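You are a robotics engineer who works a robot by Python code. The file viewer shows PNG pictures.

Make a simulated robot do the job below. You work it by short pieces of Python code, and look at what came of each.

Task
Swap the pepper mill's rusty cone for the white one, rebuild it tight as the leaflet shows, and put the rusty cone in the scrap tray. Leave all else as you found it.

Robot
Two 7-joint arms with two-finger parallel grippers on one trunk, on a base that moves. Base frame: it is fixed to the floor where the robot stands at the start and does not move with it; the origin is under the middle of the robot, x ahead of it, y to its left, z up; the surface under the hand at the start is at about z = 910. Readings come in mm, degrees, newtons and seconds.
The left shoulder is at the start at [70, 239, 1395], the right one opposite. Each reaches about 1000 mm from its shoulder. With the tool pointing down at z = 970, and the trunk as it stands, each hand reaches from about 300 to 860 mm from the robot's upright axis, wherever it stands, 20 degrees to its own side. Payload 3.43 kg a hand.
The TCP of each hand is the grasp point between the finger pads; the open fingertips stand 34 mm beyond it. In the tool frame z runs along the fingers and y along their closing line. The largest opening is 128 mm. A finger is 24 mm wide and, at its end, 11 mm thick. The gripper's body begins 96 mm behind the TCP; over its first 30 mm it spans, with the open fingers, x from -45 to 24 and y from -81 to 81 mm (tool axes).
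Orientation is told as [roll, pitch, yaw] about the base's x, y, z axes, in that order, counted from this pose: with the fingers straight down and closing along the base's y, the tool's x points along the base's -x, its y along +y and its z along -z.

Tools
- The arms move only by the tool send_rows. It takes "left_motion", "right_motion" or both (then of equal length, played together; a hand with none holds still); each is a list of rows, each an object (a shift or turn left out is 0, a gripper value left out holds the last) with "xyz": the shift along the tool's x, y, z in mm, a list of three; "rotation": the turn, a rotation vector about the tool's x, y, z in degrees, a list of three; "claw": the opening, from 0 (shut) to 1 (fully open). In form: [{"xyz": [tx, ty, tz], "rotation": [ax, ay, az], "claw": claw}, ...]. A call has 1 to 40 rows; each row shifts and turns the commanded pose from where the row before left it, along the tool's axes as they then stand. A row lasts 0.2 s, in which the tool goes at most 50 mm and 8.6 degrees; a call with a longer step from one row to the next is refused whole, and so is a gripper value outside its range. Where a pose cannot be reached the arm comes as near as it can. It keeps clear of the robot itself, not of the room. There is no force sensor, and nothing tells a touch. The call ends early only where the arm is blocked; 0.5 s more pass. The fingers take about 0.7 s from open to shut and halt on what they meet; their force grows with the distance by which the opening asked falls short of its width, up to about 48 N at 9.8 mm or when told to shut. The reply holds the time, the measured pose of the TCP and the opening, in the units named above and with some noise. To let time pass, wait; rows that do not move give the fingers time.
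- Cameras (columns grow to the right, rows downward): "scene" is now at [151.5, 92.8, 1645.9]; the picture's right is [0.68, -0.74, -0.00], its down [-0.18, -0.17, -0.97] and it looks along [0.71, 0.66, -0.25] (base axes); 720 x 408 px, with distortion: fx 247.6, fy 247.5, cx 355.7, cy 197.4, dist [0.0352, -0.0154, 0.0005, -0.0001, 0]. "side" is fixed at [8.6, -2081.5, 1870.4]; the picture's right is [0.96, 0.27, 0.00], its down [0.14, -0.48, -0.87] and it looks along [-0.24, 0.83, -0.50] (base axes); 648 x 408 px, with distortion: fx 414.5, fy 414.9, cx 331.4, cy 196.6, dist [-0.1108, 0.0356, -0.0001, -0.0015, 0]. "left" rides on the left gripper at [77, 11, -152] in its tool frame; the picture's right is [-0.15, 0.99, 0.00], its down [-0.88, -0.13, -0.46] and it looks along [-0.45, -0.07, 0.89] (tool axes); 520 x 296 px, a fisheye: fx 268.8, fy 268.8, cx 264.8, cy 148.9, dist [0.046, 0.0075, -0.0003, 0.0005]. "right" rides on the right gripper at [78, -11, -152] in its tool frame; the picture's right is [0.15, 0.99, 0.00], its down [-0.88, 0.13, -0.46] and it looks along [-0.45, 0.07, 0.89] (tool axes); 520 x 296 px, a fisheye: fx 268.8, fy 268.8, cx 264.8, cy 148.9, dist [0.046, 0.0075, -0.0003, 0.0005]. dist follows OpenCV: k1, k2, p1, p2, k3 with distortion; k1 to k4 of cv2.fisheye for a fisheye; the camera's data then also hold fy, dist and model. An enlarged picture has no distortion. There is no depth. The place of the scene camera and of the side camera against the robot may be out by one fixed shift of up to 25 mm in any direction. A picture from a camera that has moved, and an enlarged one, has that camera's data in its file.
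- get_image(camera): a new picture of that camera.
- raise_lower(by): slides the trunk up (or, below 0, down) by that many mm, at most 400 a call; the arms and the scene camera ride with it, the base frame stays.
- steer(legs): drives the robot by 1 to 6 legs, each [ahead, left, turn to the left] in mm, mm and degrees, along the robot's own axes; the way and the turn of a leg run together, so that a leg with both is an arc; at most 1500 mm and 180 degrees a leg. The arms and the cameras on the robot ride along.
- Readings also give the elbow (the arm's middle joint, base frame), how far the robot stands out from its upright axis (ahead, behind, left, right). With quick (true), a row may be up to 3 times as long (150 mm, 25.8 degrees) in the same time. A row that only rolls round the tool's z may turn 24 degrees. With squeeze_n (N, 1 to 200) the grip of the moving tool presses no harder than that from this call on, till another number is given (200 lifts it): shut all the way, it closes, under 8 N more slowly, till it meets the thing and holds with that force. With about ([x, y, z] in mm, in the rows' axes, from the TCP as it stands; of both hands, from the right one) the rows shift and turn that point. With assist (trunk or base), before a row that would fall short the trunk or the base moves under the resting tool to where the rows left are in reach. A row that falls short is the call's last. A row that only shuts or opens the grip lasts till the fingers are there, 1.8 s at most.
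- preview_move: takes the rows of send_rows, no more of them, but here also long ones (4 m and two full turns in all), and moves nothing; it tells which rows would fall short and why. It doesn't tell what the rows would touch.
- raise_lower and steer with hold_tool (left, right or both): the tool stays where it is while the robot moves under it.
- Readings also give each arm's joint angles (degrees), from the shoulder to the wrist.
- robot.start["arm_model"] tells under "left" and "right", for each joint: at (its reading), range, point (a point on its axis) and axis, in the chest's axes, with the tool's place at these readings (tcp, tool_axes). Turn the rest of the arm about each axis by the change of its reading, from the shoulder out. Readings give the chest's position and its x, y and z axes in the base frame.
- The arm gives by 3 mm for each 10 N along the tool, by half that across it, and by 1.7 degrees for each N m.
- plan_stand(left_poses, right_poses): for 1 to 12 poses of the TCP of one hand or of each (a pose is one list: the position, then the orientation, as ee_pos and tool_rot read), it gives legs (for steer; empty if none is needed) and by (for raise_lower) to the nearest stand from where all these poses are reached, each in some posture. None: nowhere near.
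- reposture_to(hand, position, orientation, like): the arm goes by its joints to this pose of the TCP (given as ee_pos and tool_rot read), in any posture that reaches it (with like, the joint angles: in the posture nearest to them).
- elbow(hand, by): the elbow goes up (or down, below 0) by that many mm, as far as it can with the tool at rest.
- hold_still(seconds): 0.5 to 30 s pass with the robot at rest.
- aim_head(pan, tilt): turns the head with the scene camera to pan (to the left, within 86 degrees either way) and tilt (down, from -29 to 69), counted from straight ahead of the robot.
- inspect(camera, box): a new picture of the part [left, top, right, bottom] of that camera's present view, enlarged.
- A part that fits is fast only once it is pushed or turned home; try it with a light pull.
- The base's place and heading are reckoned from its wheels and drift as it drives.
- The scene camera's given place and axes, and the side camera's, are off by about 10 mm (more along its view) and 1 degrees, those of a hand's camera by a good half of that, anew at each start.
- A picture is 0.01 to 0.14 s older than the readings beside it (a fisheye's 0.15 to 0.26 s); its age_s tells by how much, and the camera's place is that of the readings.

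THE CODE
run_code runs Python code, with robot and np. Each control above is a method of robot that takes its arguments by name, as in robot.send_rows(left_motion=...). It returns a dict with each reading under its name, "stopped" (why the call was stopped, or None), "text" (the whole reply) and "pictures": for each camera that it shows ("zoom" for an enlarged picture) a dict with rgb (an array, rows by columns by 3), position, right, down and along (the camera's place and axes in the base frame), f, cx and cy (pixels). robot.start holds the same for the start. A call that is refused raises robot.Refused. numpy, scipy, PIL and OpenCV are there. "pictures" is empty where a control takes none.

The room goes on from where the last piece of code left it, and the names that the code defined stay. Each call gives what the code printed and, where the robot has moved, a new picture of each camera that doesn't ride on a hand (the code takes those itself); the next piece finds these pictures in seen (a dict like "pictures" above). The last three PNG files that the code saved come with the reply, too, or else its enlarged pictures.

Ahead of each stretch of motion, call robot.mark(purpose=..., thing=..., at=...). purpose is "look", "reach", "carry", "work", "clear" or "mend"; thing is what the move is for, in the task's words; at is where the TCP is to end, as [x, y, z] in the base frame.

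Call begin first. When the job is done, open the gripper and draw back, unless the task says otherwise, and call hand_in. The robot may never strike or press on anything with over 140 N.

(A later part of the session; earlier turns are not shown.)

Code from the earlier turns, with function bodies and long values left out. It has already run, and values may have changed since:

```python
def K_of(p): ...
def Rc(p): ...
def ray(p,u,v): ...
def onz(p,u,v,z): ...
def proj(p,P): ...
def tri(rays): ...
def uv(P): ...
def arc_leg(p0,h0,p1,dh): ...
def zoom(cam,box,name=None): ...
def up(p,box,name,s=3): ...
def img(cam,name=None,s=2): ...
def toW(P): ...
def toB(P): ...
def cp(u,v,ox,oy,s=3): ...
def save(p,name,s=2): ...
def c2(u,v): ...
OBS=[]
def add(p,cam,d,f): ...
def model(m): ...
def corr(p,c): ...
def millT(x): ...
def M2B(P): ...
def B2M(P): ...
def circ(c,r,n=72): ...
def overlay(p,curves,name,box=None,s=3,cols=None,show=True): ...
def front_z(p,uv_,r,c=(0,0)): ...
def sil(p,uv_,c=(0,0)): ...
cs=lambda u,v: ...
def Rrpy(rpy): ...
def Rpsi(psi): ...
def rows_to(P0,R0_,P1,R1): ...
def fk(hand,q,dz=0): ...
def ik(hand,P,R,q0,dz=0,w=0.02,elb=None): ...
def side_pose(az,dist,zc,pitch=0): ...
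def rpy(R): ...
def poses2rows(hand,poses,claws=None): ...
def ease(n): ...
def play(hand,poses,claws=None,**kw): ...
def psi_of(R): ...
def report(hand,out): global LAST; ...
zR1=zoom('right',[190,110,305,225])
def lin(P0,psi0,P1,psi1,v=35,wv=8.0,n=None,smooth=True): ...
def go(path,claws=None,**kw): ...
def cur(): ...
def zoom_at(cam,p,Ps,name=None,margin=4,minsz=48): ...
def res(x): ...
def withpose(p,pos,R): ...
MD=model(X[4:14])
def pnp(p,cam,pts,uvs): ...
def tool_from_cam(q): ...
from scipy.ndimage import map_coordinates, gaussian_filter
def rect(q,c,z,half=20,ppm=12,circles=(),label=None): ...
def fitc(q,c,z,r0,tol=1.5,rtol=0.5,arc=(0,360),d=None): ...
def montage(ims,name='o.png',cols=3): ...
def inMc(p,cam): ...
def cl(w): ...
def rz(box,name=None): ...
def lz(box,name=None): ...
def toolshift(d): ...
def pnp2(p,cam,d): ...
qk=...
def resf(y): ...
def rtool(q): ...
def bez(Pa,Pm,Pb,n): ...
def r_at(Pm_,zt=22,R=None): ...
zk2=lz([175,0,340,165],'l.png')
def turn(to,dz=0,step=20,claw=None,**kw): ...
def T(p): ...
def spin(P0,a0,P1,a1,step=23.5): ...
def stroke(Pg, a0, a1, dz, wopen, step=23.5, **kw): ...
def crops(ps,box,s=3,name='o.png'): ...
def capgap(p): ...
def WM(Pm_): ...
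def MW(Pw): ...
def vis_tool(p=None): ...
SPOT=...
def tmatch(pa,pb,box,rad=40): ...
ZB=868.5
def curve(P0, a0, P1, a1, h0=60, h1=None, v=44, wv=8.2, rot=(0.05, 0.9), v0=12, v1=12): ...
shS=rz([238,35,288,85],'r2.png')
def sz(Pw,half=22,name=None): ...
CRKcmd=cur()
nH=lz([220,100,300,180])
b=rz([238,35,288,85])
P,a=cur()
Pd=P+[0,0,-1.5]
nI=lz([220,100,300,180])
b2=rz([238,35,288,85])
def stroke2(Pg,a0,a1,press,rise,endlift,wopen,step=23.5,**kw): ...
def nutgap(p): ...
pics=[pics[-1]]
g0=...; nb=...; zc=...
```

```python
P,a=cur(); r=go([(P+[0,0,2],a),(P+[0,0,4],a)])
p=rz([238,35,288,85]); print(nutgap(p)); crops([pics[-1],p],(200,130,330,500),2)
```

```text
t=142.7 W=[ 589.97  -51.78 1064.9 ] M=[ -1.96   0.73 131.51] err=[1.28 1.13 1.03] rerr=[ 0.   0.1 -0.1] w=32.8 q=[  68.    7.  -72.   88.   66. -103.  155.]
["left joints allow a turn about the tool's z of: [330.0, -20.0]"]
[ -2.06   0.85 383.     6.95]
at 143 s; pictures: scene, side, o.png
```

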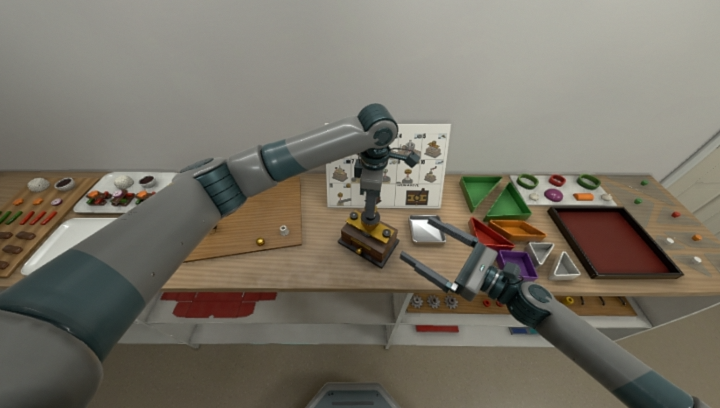

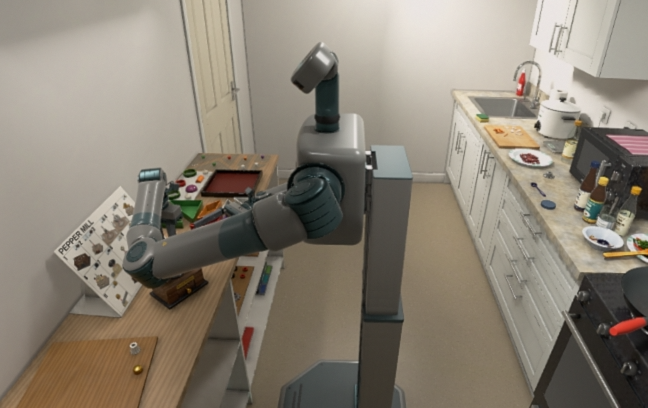

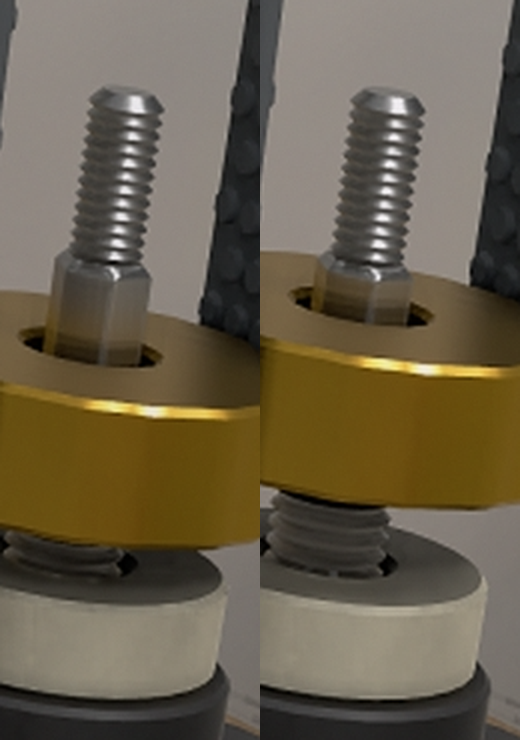

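```python
Pb=toB([*SPOT['brass'],ZB+34.5])
robot.mark(purpose="carry",thing="pepper mill's brass nut",at=list(map(float,Pb)))
P,a=cur()
path=lin(P,a,P+[0,0,14],a,n=2,smooth=False)+curve(P+[0,0,14],a,Pb,10,h0=1190,h1=1060,v0=24,v1=12,rot=(0.2,0.9))
print([tuple(int(v) for v in np.round(toW(p))) for p,a in path])
r=go(path)
nb_=lz([210,85,310,185]); f=fitc(T(nb_),(0,0),25.5,17.9,tol=2.5,rtol=.3); print(f)
pl=img('left','l.png'); a=rz([225,25,345,145],'r2.png')
```

```text
[(589, -53, 1071), (589, -53, 1078), (589, -53, 1087), (589, -53, 1104), (588, -40, 1123), (588, -13, 1130), (587, 20, 1130), (586, 57, 1124), (586, 96, 1115), (585, 135, 1102), (584, 175, 1086), (583, 213, 1068), (582, 249, 1047), (582, 282, 1025), (581, 310, 1001), (580, 332, 976), (580, 347, 951), (580, 354, 929), (580, 355, 912), (580, 355, 903)]
t=147.8 W=[579.61 355.37 904.5 ] M=[-333.9  -235.26  -28.89] err=[-0.39  0.37  1.5 ] rerr=[-0.1  0.  -0.2] w=32.8 q=[ 58.  51. -82.  93.  69. -75.  54.]
["left joints allow a turn about the tool's z of: [230.0, -120.0]"]
[-0.55 -0.33 17.76]
at 148 s; pictures: scene, side, l.png, r2.png
```

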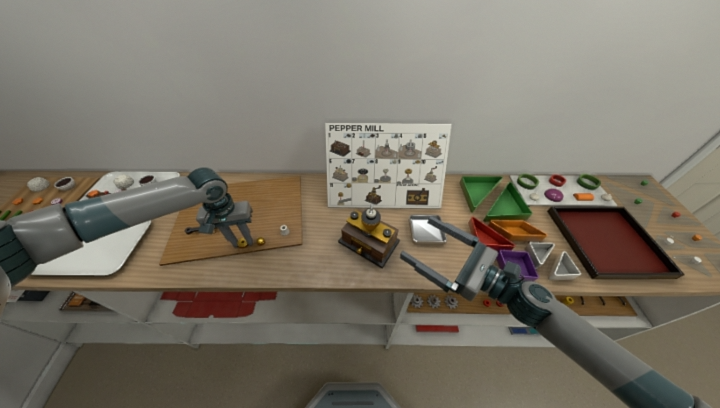

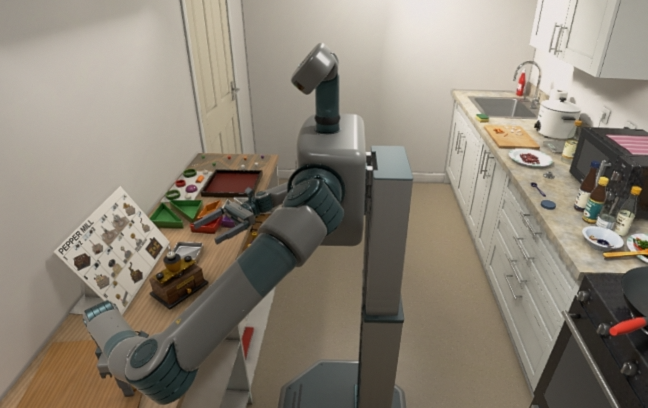

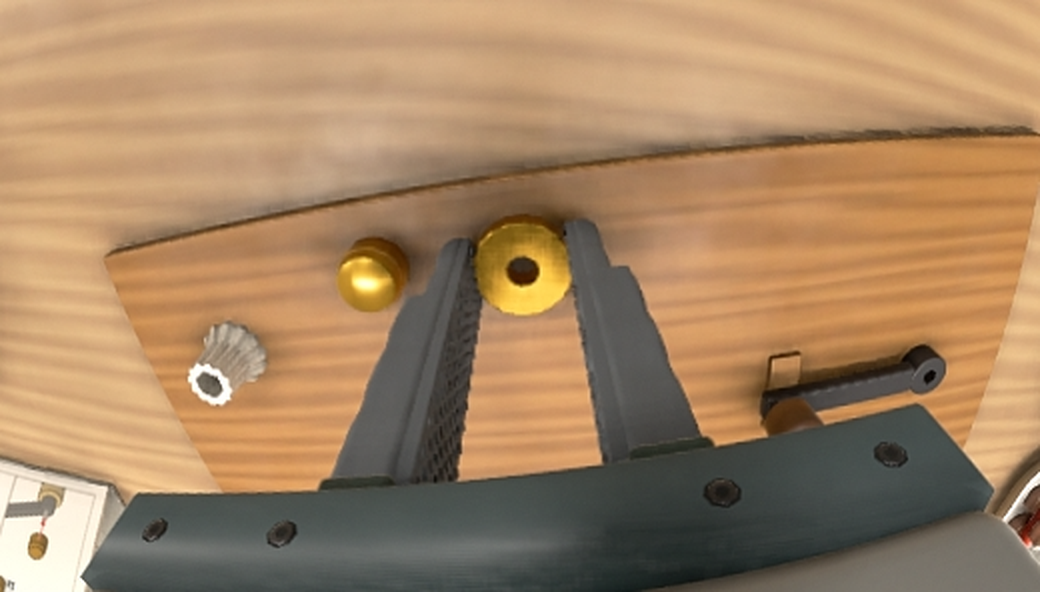

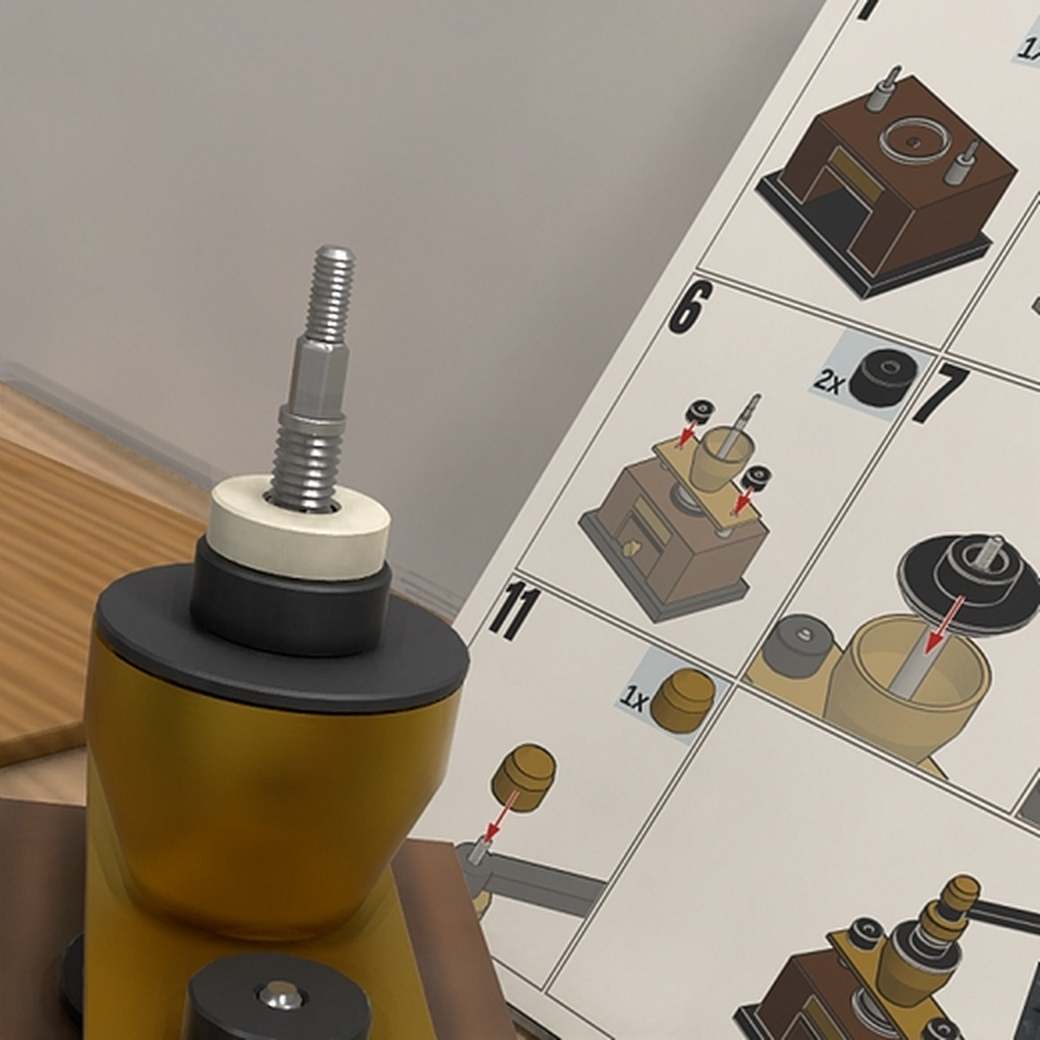

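```python
zTop=a
zBox=rz([190,110,305,225])
ob=[(k,u) for pp,c,k,u in OBS if pp is zR1]
def rpose(keys=None,p=None):
    p=p or rz([190,110,305,225]); pts=[];uv=[]
    for k,u in ob:
        if keys and k not in keys: continue
        x,y=int(round(u[0])),int(round(u[1])); box=(max(x-12,0),max(y-12,0),x+13,y+13)
        d,v=tmatch(zR1,p,box,25)
        if v>0.8: pts.append(MD[k]); uv.append(u+d)
    q,e=pnp(p,'right',np.array(pts),np.array(uv)); return q,e,len(pts)
qRR,e,n_=rpose(p=zBox); print(qRR['position'],e,n_)
def RQ(p,q=None): q=q or qRR; return withpose(p,q['position'],Rc(q))
qt=RQ(zTop)
def meas(q,l,r_,fr,c=(0,0)):
    a=sil(q,c2(*l),c);b=sil(q,c2(*r_),c); rr=(a[0]+b[0])/2
    return np.round([rr,(b[0]-a[0])/2],2),[round(front_z(q,c2(*f),rr,c),1) for f in fr]
print('bush',meas(qt,(210,515),(391,535),[(298,534),(293,578)]))
print('boss',meas(qt,(193,575),(388,595),[(290,588),(285,654)]))
print('lid',meas(qt,(95,612),(469,660),[(277,697),(276,710)]))
print('tip',sil(qt,c2(335,248)),'hex top',front_z(qt,c2(322,345),3.5),'shoulder',front_z(qt,c2(311,420),4.7),meas(qt,(275,470),(338,476),[]),meas(qt,(310,290),(351,293),[]))
PLACE={'cap':(toB([585,300,904.5]),10),'crank':CRKcmd,'brass':cur()}
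def release_and_go(w0,P1,a1,w1,h0,h1,v0=14,v1=45,up=0.5,thing_old='',thing='',rot=(0.1,0.85),at=None):
    P,a=cur(); robot.mark(purpose="clear",thing=thing_old,at=list(map(float,P+[0,0,40])))
    P=P+[0,0,up]; go([(P,a)],[cl(w0)])
    rest=lz([200,70,320,190])
    robot.mark(purpose="reach",thing=thing,at=list(map(float,P1 if at is None else at)))
    path=curve(P,a,P1,a1,h0=h0,h1=h1,v0=v0,v1=v1,rot=rot)
    go(path,[None,None]+list(np.linspace(cl(w0),cl(w1),5))+[None]*(len(path)-7))
    return rest
rest=release_and_go(45,M2B([-0.3,0.3,112.6]),50,38,1130,1230,v1=52,thing_old="pepper mill's brass nut",thing="pepper mill's white bush")
print('nut at rest',fitc(T(rest),(0,0),26,17.9,tol=2.5,rtol=.3))
g=lz([220,100,300,180]); print(fitc(T(g),(0,0),27.5,13,tol=2.5,rtol=.4)); a=rz([228,50,298,120])
montage([g['rgb'],a['rgb']])
```

```text
[311.75 -37.55 173.31] 0.4088415678958949 7
bush (array([1270.47,   42.33]), [np.float64(-1048.8), np.float64(-1069.8)])
boss (array([1269.57,   46.26]), [np.float64(-1075.1), np.float64(-1106.7)])
lid (array([1265.35,   89.92]), [np.float64(-1129.3), np.float64(-1135.8)])
tip (np.float64(1269.4255518350196), np.float64(-921.5770558724919)) hex top -962.9917697852356 shoulder -996.4870957224375 (array([1270.82,   14.54]), []) (array([1270.1 ,    9.05]), [])
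t=148.4 W=[580.87 352.5  904.7 ] M=[-332.22 -232.61  -28.69] err=[ 0.87 -2.5   1.2 ] rerr=[-0.1  0.1  0.1] w=45.5 q=[ 58.  51. -82.  93.  69. -75.  54.]
["left joints allow a turn about the tool's z of: [230.0, -120.0]"]
t=153.8 W=[ 590.19  -52.96 1047.7 ] M=[ -1.1    1.58 114.31] err=[ 1.51 -0.05  1.71] rerr=[ 0.1 -0.1 -0.2] w=38.7 q=[ 75.   8. -85.  87.  74. -92. 128.]
["left joints allow a turn about the tool's z of: [300.0, -50.0]"]
nut at rest [-0.76  0.37 17.7 ]
[-0.15  0.41 13.36]
at 154 s; pictures: scene, side, o.png
```

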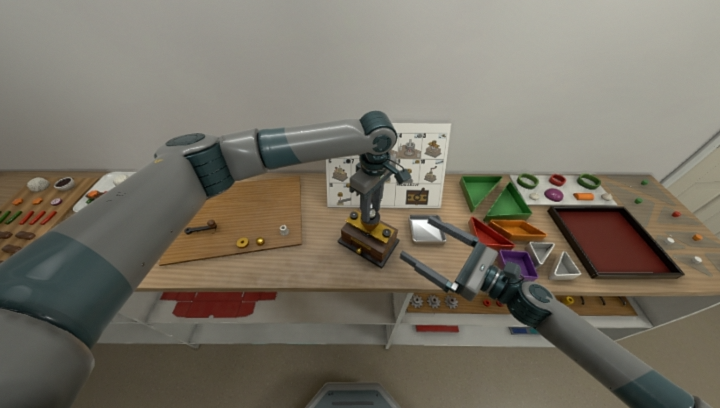

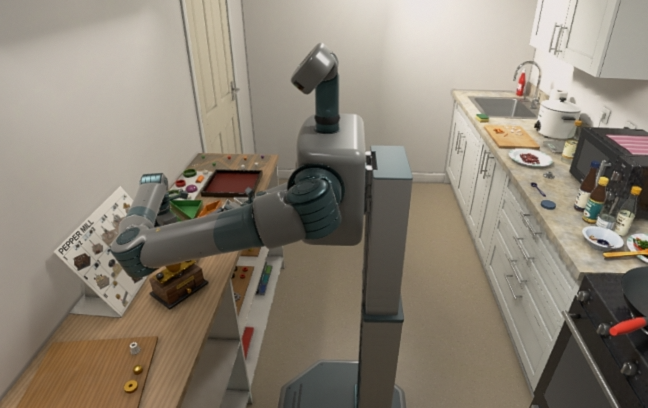

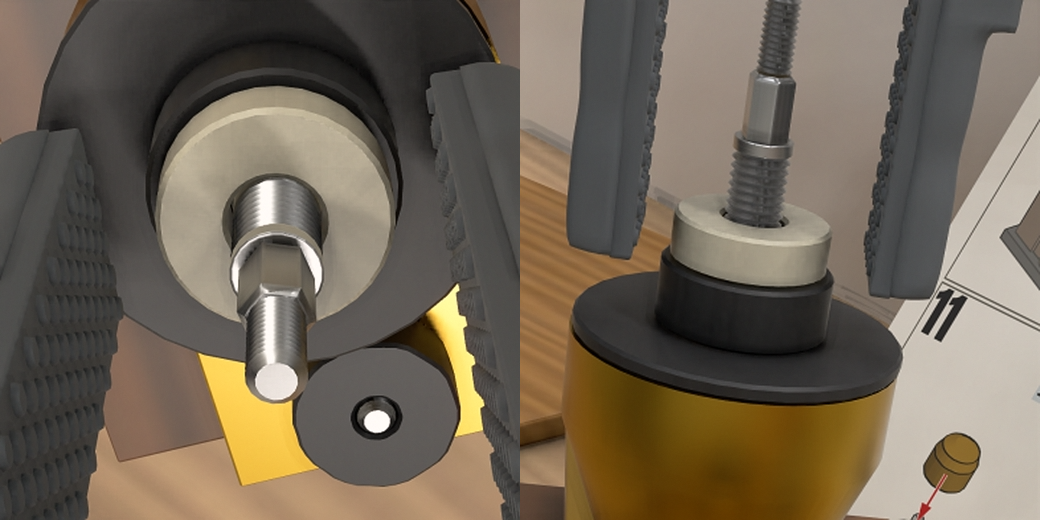

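```python
def front_z(p,uv_,r,c=(0,0)):
    o,d=ray(p,*uv_); o=o-np.r_[c,0]
    A=d[0]**2+d[1]**2;B=o[:2]@d[:2];C=o[:2]@o[:2]-r*r; tt=(-B-np.sqrt(max(B*B-A*C,0)))/A; return float((o+tt*d)[2])
def sil(p,uv_,c=(0,0)):
    o,d=ray(p,*uv_); o=o-np.r_[c,0]
    tt=-(o[:2]@d[:2])/(d[:2]@d[:2]); P=o+tt*d; return float(np.hypot(*P[:2])),float(P[2])
print('bush',meas(qt,(210,515),(391,535),[(298,534),(293,578)]))
print('boss',meas(qt,(193,575),(388,595),[(290,588),(285,654)]))
print('lid',meas(qt,(95,612),(469,660),[(277,697),(276,710)]))
print('tip',sil(qt,c2(335,248)),'hex top',front_z(qt,c2(322,345),3.5),'shoulder',front_z(qt,c2(311,420),4.7),meas(qt,(275,470),(338,476),[]),meas(qt,(310,290),(351,293),[]))
P,a=cur(); Pg=toolshift([0,0.3,0])
robot.mark(purpose="carry",thing="pepper mill's white bush",at=list(map(float,toB([*SPOT['bush'],912]))))
r=go([(Pg,a),(Pg,a),(Pg+[0,0,3],a),(Pg+[0,0,8],a),(Pg+[0,0,16],a)],[None,0,None,None,None])
g=lz([220,100,300,180]); print(fitc(T(g),(0,0),27.5,13,tol=2.5,rtol=.4)); a=rz([228,50,298,120])
montage([g['rgb'],a['rgb']]); bushS=a
```

```text
bush (array([13.55,  0.63]), [84.9, 78.5])
boss (array([14.79,  0.41]), [77.3, 67.4])
lid (array([28.75,  0.31]), [65.9, 63.9])
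tip (0.08617330562674835, 121.7653935630697) hex top 109.24237696668374 shoulder 98.97168087379418 (array([4.65, 0.4 ]), []) (array([2.89, 0.15]), [])
t=155.4 W=[ 589.36  -51.73 1064.5 ] M=[ -1.65   0.2  131.11] err=[0.91 0.98 2.51] rerr=[-0.  -0.1 -0.2] w=25.5 q=[ 76.   8. -84.  88.  75. -93. 129.]
["left joints allow a turn about the tool's z of: [300.0, -50.0]"]
[ 0.32 -0.19 12.91]
at 155 s; pictures: scene, side, o.png
```

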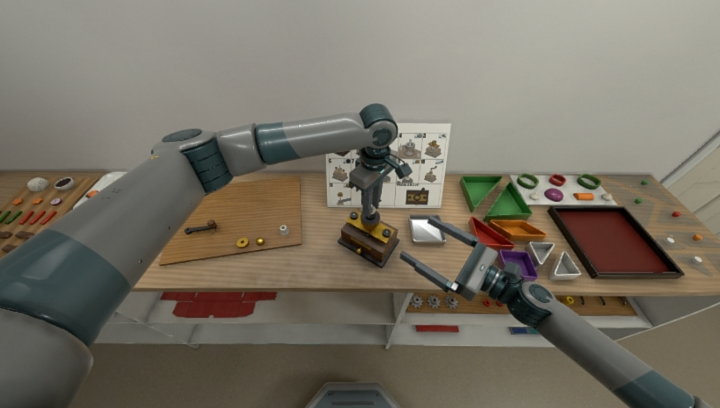

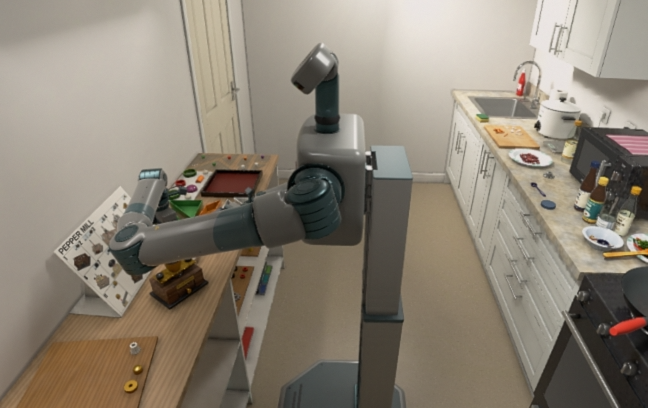

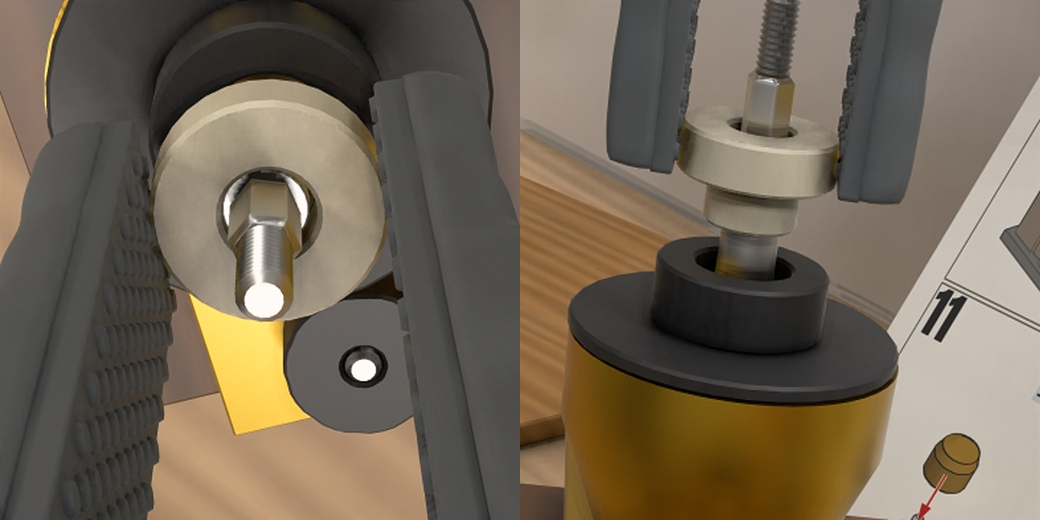

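```python
q=RQ(bushS); z1=front_z(q,(237,147),13.3); z2=front_z(q,(237,197),13.3); z3=front_z(q,(230,234),8); print(z1,z2,z3,sil(q,(185,207)),sil(q,(278,215)))
def carry_to_board(name,thing,bot,psi,v0,h0=1190,slow=0,rot=(0.2,0.9)):
    Pb=toB([*SPOT[name],ZB+bot]); robot.mark(purpose="carry",thing=thing,at=list(map(float,Pb)))
    P,a=cur(); pre=lin(P,a,P+[0,0,slow],a,v=9,smooth=False) if slow else []
    path=pre+curve(P+[0,0,slow],a,Pb,psi,h0=h0,h1=1060,v0=v0,v1=14,rot=rot)
    r=go(path); PLACE[name]=cur(); return r
bot=28+(z1-z3); print(bot)
r=carry_to_board('bush',"pepper mill's white bush",bot-0.3,50,v0=30,slow=14)
g=lz([220,100,300,180]); print(fitc(T(g),(0,0),27.5,13,tol=2.5,rtol=.4)); a=rz([130,60,190,120]); montage([g['rgb'],a['rgb']])
```

```text
100.74162514396076 92.9816769057904 85.3878115437831 (8.633463689224225, 86.48960150180075) (6.948373164545552, 87.56527417681227)
43.35381360017766
t=161.0 W=[572.87 410.4  912.7 ] M=[-375.78 -271.59  -20.69] err=[0.87 0.4  1.15] rerr=[ 0.1 -0.1 -0.2] w=25.5 q=[ 60.  56. -84.  93.  72. -72.  88.]
["left joints allow a turn about the tool's z of: [260.0, -90.0]"]
[ 0.78 -0.14 13.37]
at 161 s; pictures: scene, side, o.png
```

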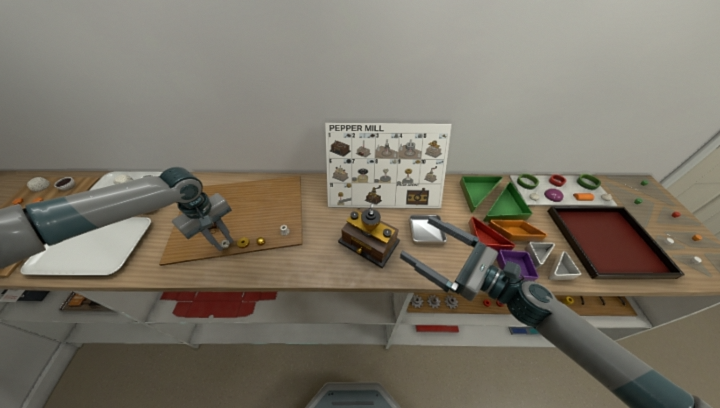

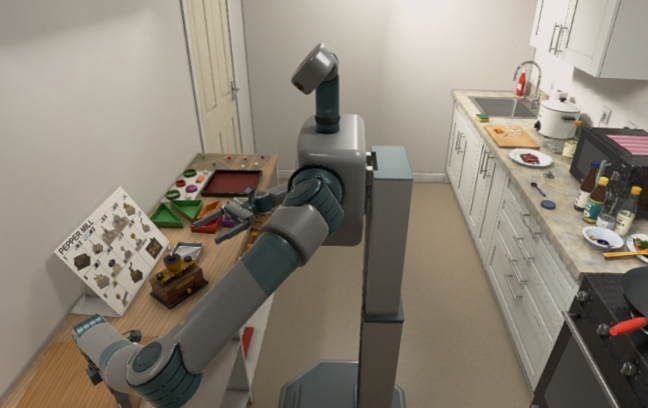

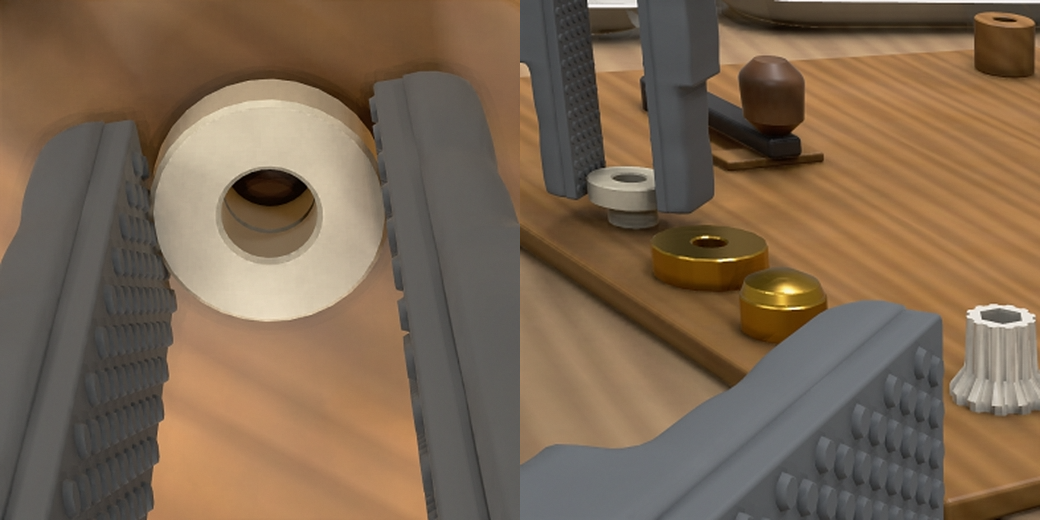

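```python
rest=release_and_go(38,M2B([-0.2,0.2,101.4]),50,41,1130,1240,v0=18,v1=62,up=-0.7,thing_old="pepper mill's white bush",thing="pepper mill's lid")
print('bush at rest',fitc(T(rest),(0,0),28,13.3,tol=2.5,rtol=.3))
g=lz([200,70,320,190]); f=fitc(T(g),(0,0),25.5,14.6,tol=2.5,rtol=.4); print(f); a=rz([228,55,298,125])
montage([rest['rgb'],g['rgb'],a['rgb']])
```

```text
t=161.5 W=[572.79 410.52 912.7 ] M=[-375.84 -271.72  -20.69] err=[0.79 0.52 1.85] rerr=[ 0.   0.  -0.2] w=37.7 q=[ 60.  56. -84.  93.  72. -72.  88.]
["left joints allow a turn about the tool's z of: [260.0, -90.0]"]
t=166.9 W=[ 589.79  -54.2  1037.6 ] M=[  0.16   1.94 104.21] err=[ 1.25 -1.27  2.81] rerr=[-0.  -0.1 -0.2] w=41.6 q=[ 74.   8. -86.  87.  74. -91. 128.]
["left joints allow a turn about the tool's z of: [300.0, -60.0]"]
bush at rest [ 0.84 -0.36 13.38]
[-0.75  1.19 14.34]
at 167 s; pictures: scene, side, o.png
```

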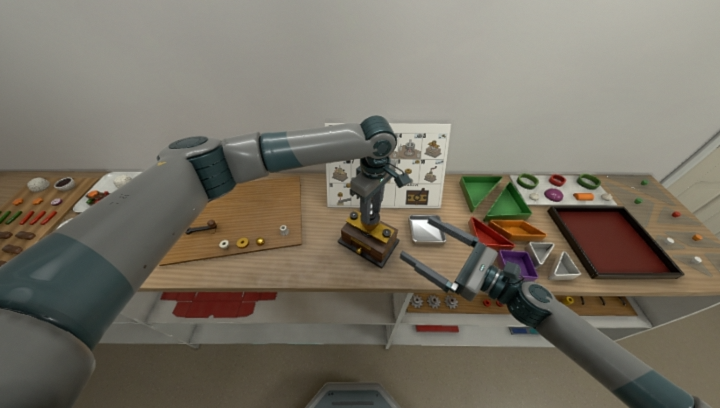

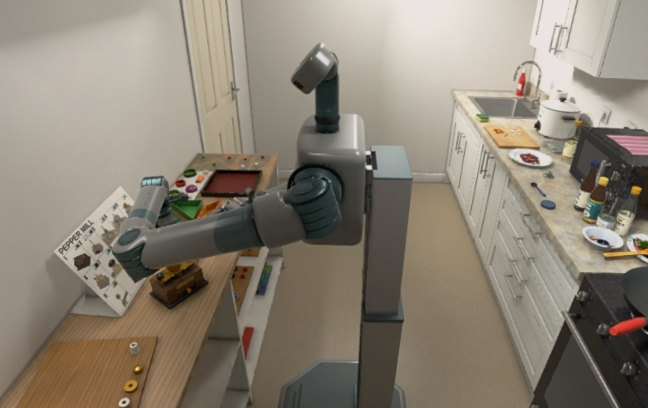

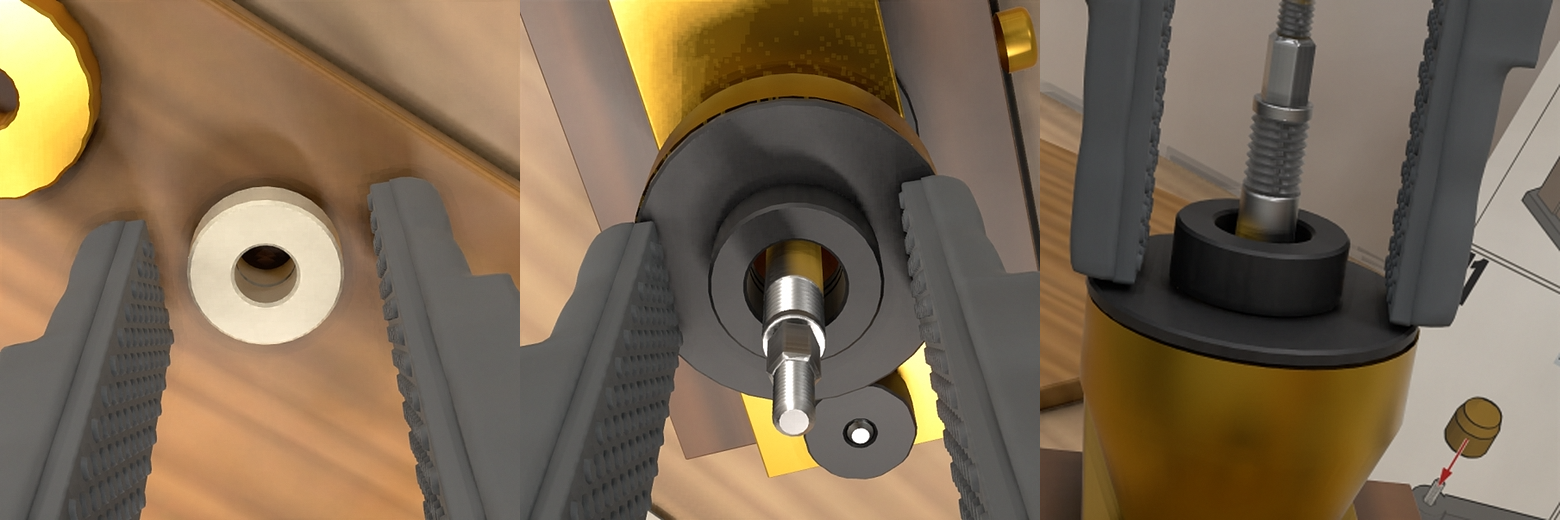

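```python
P,a=cur(); Pg=toolshift([-0.4,1.0,0])
robot.mark(purpose="carry",thing="pepper mill's lid",at=list(map(float,toB([*SPOT['lid'],912]))))
r=go([(Pg,a),(Pg,a),(Pg+[0,0,3],a),(Pg+[0,0,10],a),(Pg+[0,0,22],a)],[None,0,None,None,None])
g=lz([200,70,320,190]); print(fitc(T(g),(0,0),25.5,14.6,tol=2.5,rtol=.4)); lidS=rz([228,55,298,125],'r2.png'); lidH=g
```

```text
t=168.7 W=[ 588.39  -52.32 1059.8 ] M=[ -0.62  -0.27 126.41] err=[ 0.36 -0.34  3.01] rerr=[-0.1 -0.1 -0.1] w=28.8 q=[ 75.   8. -84.  88.  75. -93. 128.]
["left joints allow a turn about the tool's z of: [300.0, -50.0]"]
[ 0.04 -0.23 14.36]
at 169 s; pictures: scene, side, r2.png
```

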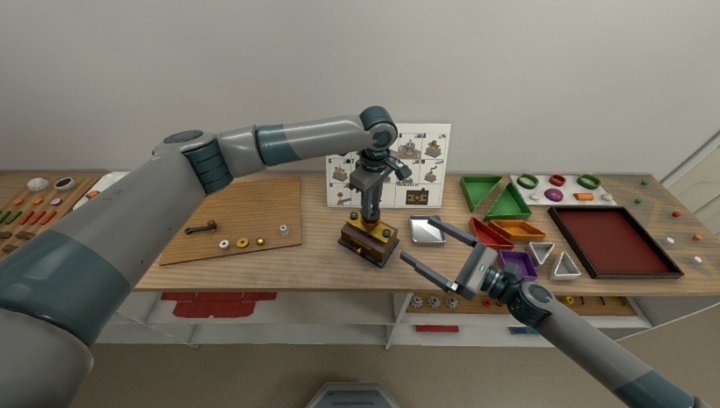

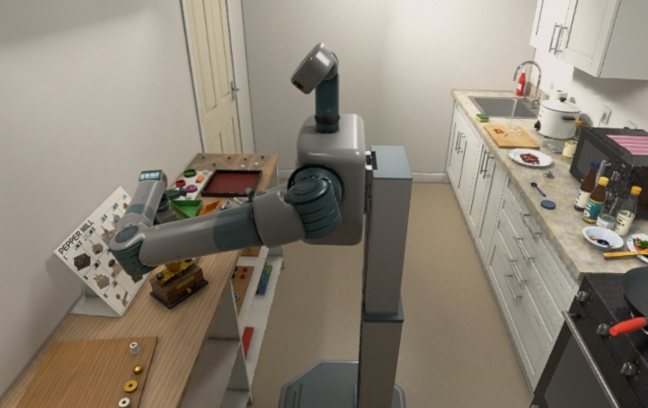

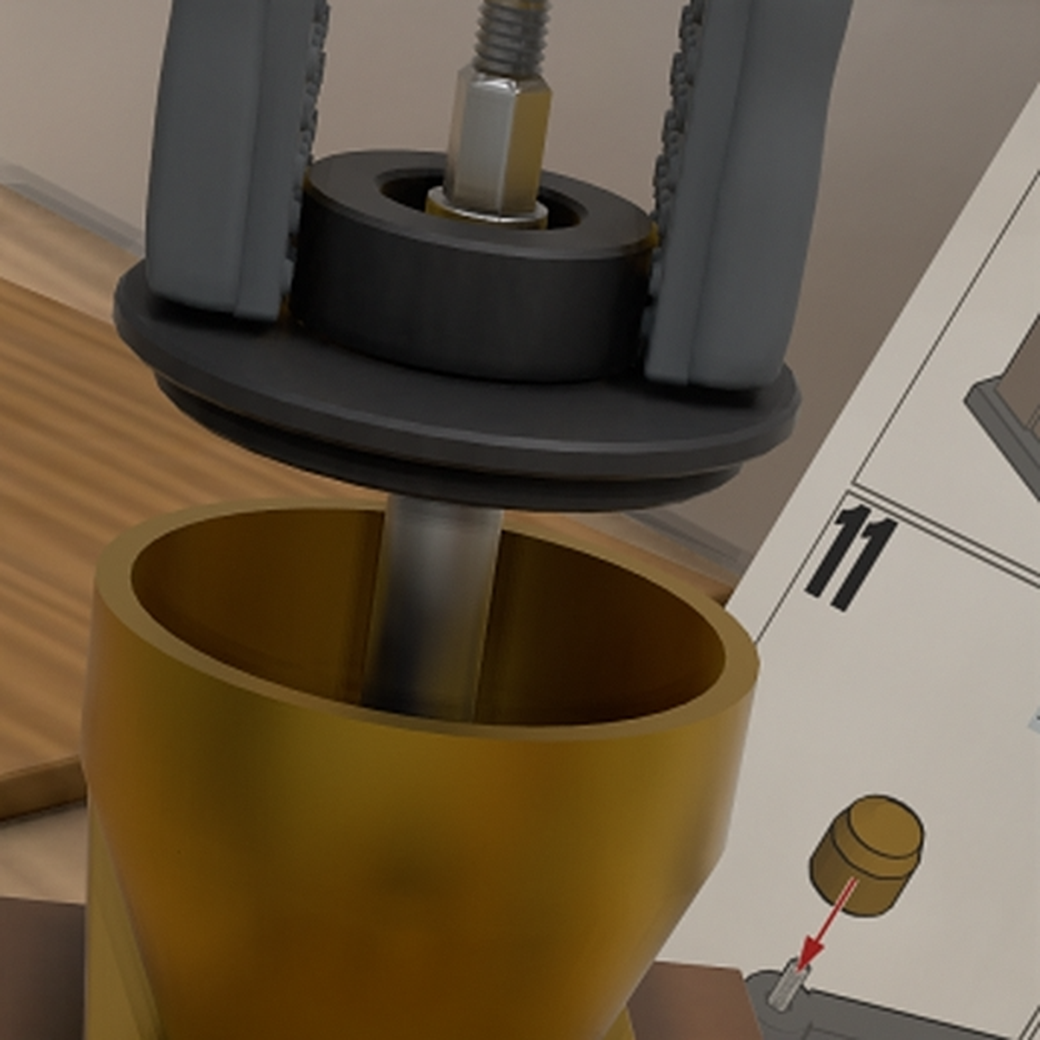

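```python
q=RQ(lidS); z1=front_z(q,c2(470,256),14.6); z2=front_z(q,c2(450,448),28.7); z3=front_z(q,c2(445,497),24.5); print(z1,z2,z3,'hopper top',front_z(q,c2(420,728),28.7),sil(q,c2(95,580)),sil(q,c2(760,670)),sil(q,c2(84,740)),sil(q,c2(723,850)))
fs=rz([220,10,320,110],'r2.png')
qf=withpose(zk2,qk['position'],Rc(qk))
for u in [(303,435),(325,533),(735,520),(752,558),(1039,545),(1039,385),(745,402)]: print(u,onz(qf,*c2(*u),136.5))
```

```text
98.13633490593044 87.08144924282412 81.90657065300518 hopper top 64.34903371030603 (29.205580519236012, 63.21572637509718) (28.35685445766883, 64.19186738258146) (28.863258046547365, 48.68263020682144) (28.09027845097195, 47.334448495482164)
(303, 435) [-14.75  59.41 136.5 ]
(325, 533) [-15.09  49.61 136.5 ]
(735, 520) [ 26.79  42.89 136.5 ]
(752, 558) [ 28.    38.69 136.5 ]
(1039, 545) [ 57.67  34.33 136.5 ]
(1039, 385) [ 58.4   50.23 136.5 ]
(745, 402) [ 29.35  54.16 136.5 ]
at 169 s; pictures: r2.png
```

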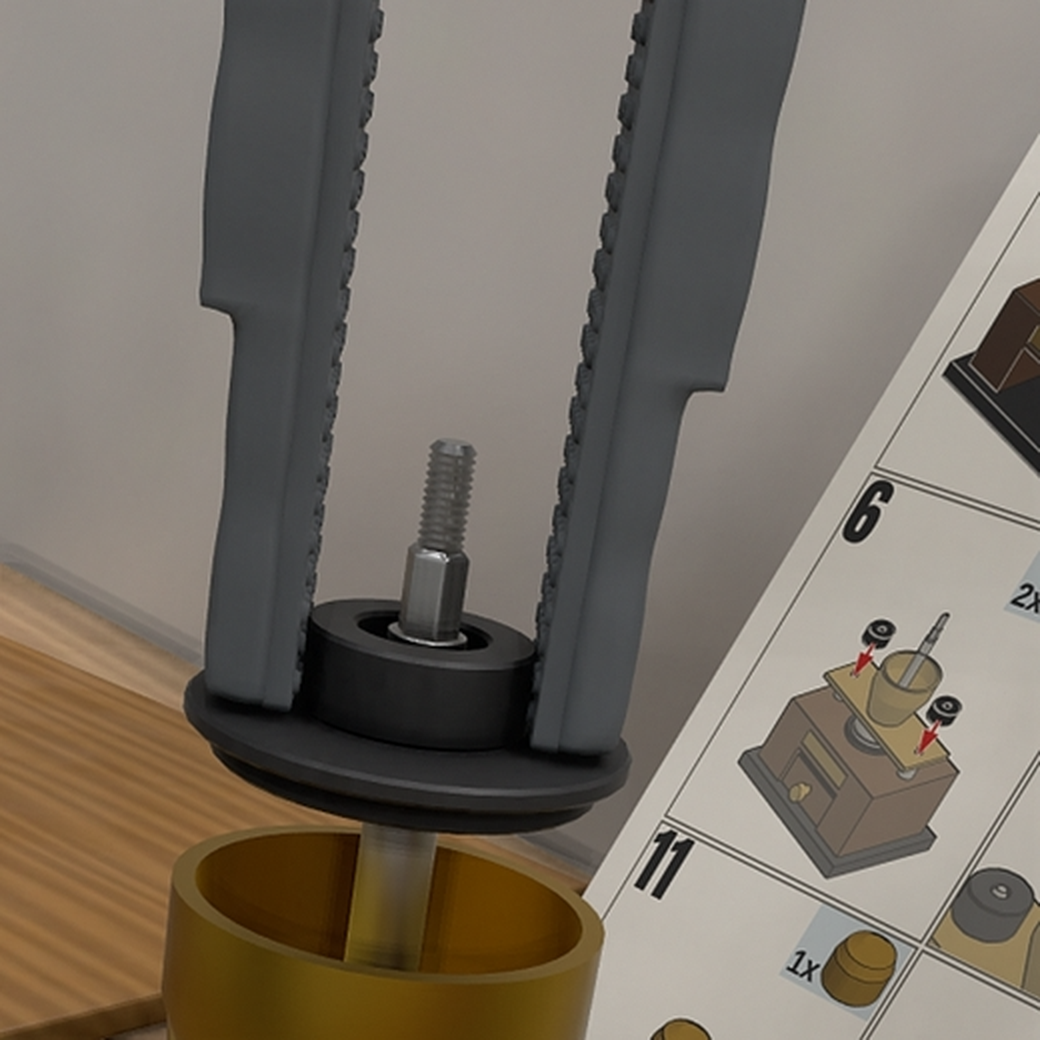

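```python
r=carry_to_board('lid',"pepper mill's lid",41.0,20,v0=34,slow=16,h0=1200)
g=lz([200,70,320,190]); print('lid in hand',fitc(T(g),(0,0),25.5,14.6,tol=2.5,rtol=.4))
rest=release_and_go(41,M2B([-58,0,57.6]),-124,36,1090,1170,v0=16,v1=60,up=0,thing_old="pepper mill's lid",thing="pepper mill's left thumb nut",rot=(0.08,0.8))
print('lid at rest',fitc(T(rest),(0,0),25.5,14.6,tol=2.5,rtol=.4))
g=lz([205,75,315,185]); f=fitc(T(g),(0,0),26.5,12.75,tol=2.5,rtol=.3); print(f); a=rz([215,70,315,170])
montage([rest['rgb'],g['rgb'],a['rgb']])
```

```text
t=173.9 W=[658.66 320.61 911.5 ] M=[-349.21 -150.28  -21.89] err=[-1.34  0.61  2.  ] rerr=[-0.1  0.1 -0.1] w=28.8 q=[ 65.  41. -86.  78.  74. -74.  59.]
["left joints allow a turn about the tool's z of: [230.0, -120.0]"]
lid in hand [ 0.25 -0.21 14.9 ]
t=174.4 W=[658.78 320.27 911.5 ] M=[-349.   -149.99  -21.89] err=[-1.22  0.27  2.  ] rerr=[-0.1  0.2 -0.1] w=40.6 q=[ 65.  40. -86.  78.  74. -74.  59.]
["left joints allow a turn about the tool's z of: [230.0, -120.0]"]
t=182.5 W=[620.21  -4.15 992.4 ] M=[-58.35  -0.78  59.01] err=[-0.45  0.73  1.41] rerr=[ 0.1  0.2 -0.3] w=36.2 q=[ 75.  12. -93.  82.  76. -82. -52.]
["left joints allow a turn about the tool's z of: [120.0, -240.0]"]
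lid at rest [ 0.31 -0.04 14.95]
[ 0.18 -0.12 12.94]
at 182 s; pictures: scene, side, o.png
```

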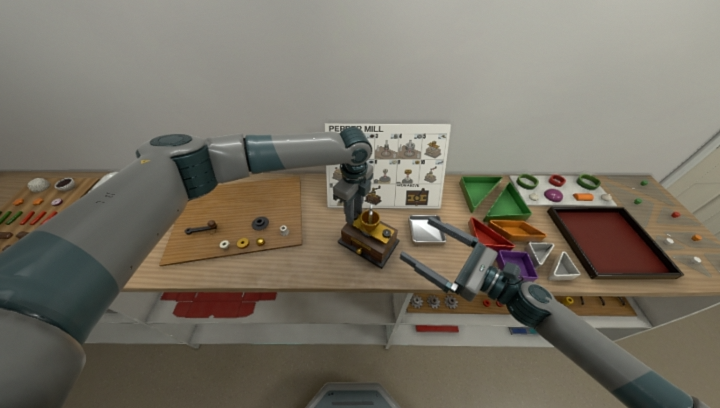

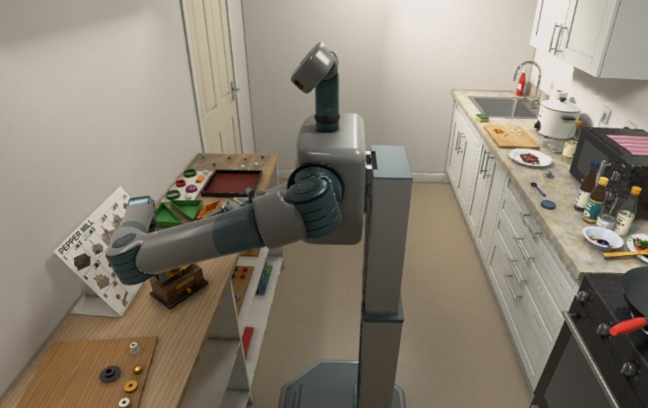

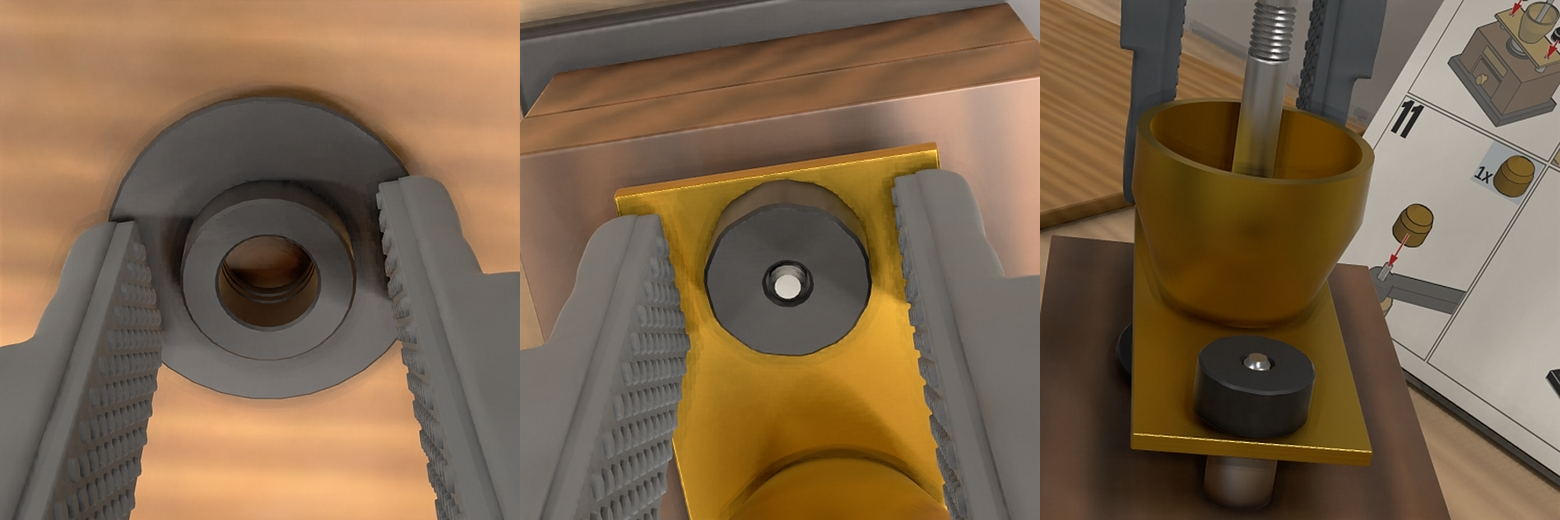

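```python
nutL_seated=g; boxRef=rz([190,110,305,225])
def boxshift():
    p=rz([190,110,305,225]); return [np.round(tmatch(boxRef,p,b,40)[0],1) for b in [(78,255,104,281),(464,280,490,306),(112,12,138,36)]]
P,a=cur(); robot.mark(purpose="work",thing="pepper mill's left thumb nut",at=list(map(float,P)))
r=go([(P,a)]+spin(P,a,P,a+35,9),[0,None,None,None,None])
print(boxshift()); g2=lz([205,75,315,185]); montage([rect(T(g),(0,0),26.5,20,14),rect(T(g2),(0,0),26.5,20,14)])
```

```text
t=184.2 W=[620.63  -4.15 992.5 ] M=[-58.58  -0.44  59.11] err=[-0.04  0.73  1.51] rerr=[0.2 0.2 0.1] w=24.9 q=[ 74.  12. -91.  82.  75. -84. -18.]
["left joints allow a turn about the tool's z of: [150.0, -210.0]"]
[array([0.6, 0.1], dtype=float32), array([ 0.5, -0. ], dtype=float32), array([-0.,  0.], dtype=float32)]
at 184 s; pictures: scene, side, o.png
```

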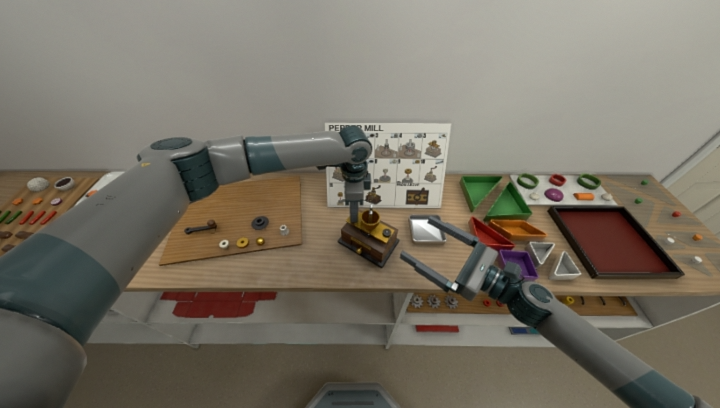

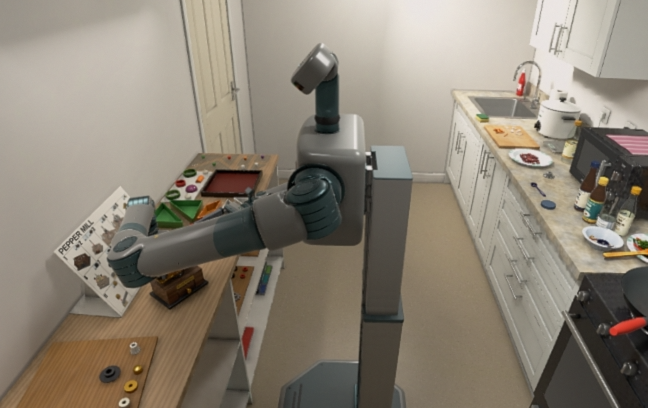

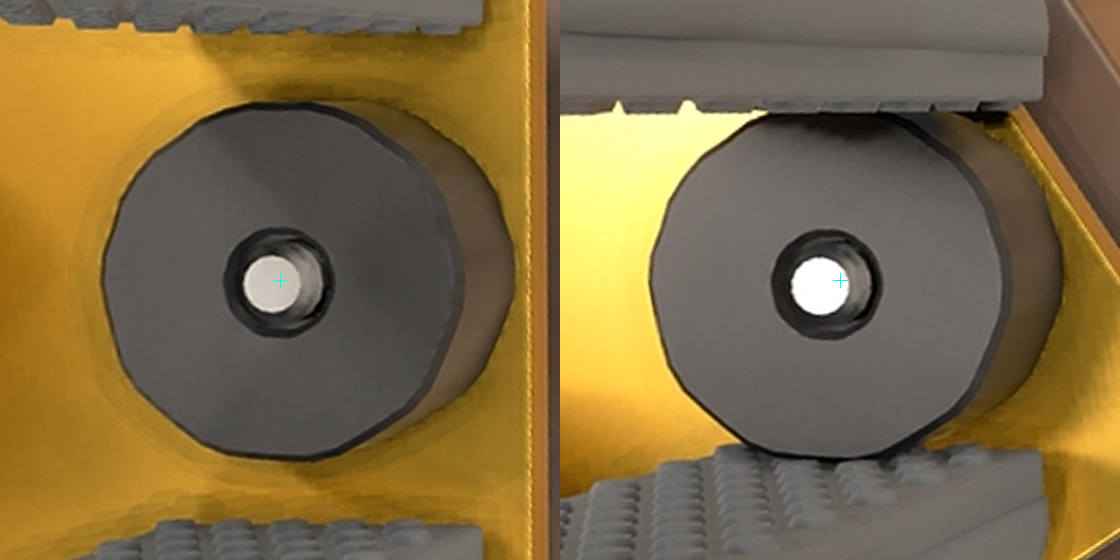

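```python
def studoff(p):
    q=T(p); f=fitc(q,(0,0),26.5,12.8,tol=2.0,rtol=0); t_=fitc(q,(f[0]+0.3,f[1]),26.5,2.05,tol=1.8,rtol=0)
    return f,t_,(t_[0]-f[0])/0.43
print(studoff(g2))
P,a=cur(); r=go(spin(P,a,P+[0,0,0.5],88,22)); nn=212/360; zc=57.6+0.55
p=lz([205,75,315,185]); pics=[g2,p]; so=studoff(p); print(so,boxshift())
r=stroke(M2B([-58.2,0,zc]),-240,88,1.9,29.5); nn+=328/360; zc+=0.91
p=lz([205,75,315,185]); pics.append(p); so=studoff(p); print(so,boxshift())
montage([rect(T(p),(0,0),26.5,16,16) for p in pics])
```

```text
(array([-0.81, -0.19, 12.8 ]), array([-1.41, -0.45,  2.05]), np.float64(-1.3892599310106823))
t=186.6 W=[620.64  -6.21 993.  ] M=[-56.88   0.73  59.61] err=[-0.02 -1.33  1.51] rerr=[ 0.3  0.1 -0.1] w=24.9 q=[ 62.  11. -72.  83.  61. -97. 154.]
["left joints allow a turn about the tool's z of: [330.0, -30.0]"]
(array([-0.79, -0.22, 12.8 ]), array([-1.18, -0.4 ,  2.05]), np.float64(-0.9020974852274961)) [array([-0.5, -0.7], dtype=float32), array([-1.1, -1. ], dtype=float32), array([-0.9,  0. ], dtype=float32)]
t=194.2 W=[621.55  -4.58 994.6 ] M=[-58.75   0.57  61.21] err=[0.78 0.13 1.16] rerr=[-0.  -0.1 -0.1] w=23.8 q=[ 63.  11. -73.  83.  62. -97. 154.]
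["left joints allow a turn about the tool's z of: [330.0, -30.0]"]
(array([ 0.41, -0.23, 12.8 ]), array([ 0.37, -0.29,  2.05]), np.float64(-0.08625667306435689)) [array([-0.8,  1. ], dtype=float32), array([-1. ,  0.8], dtype=float32), array([-0.9,  0.9], dtype=float32)]
at 194 s; pictures: scene, side, o.png
```

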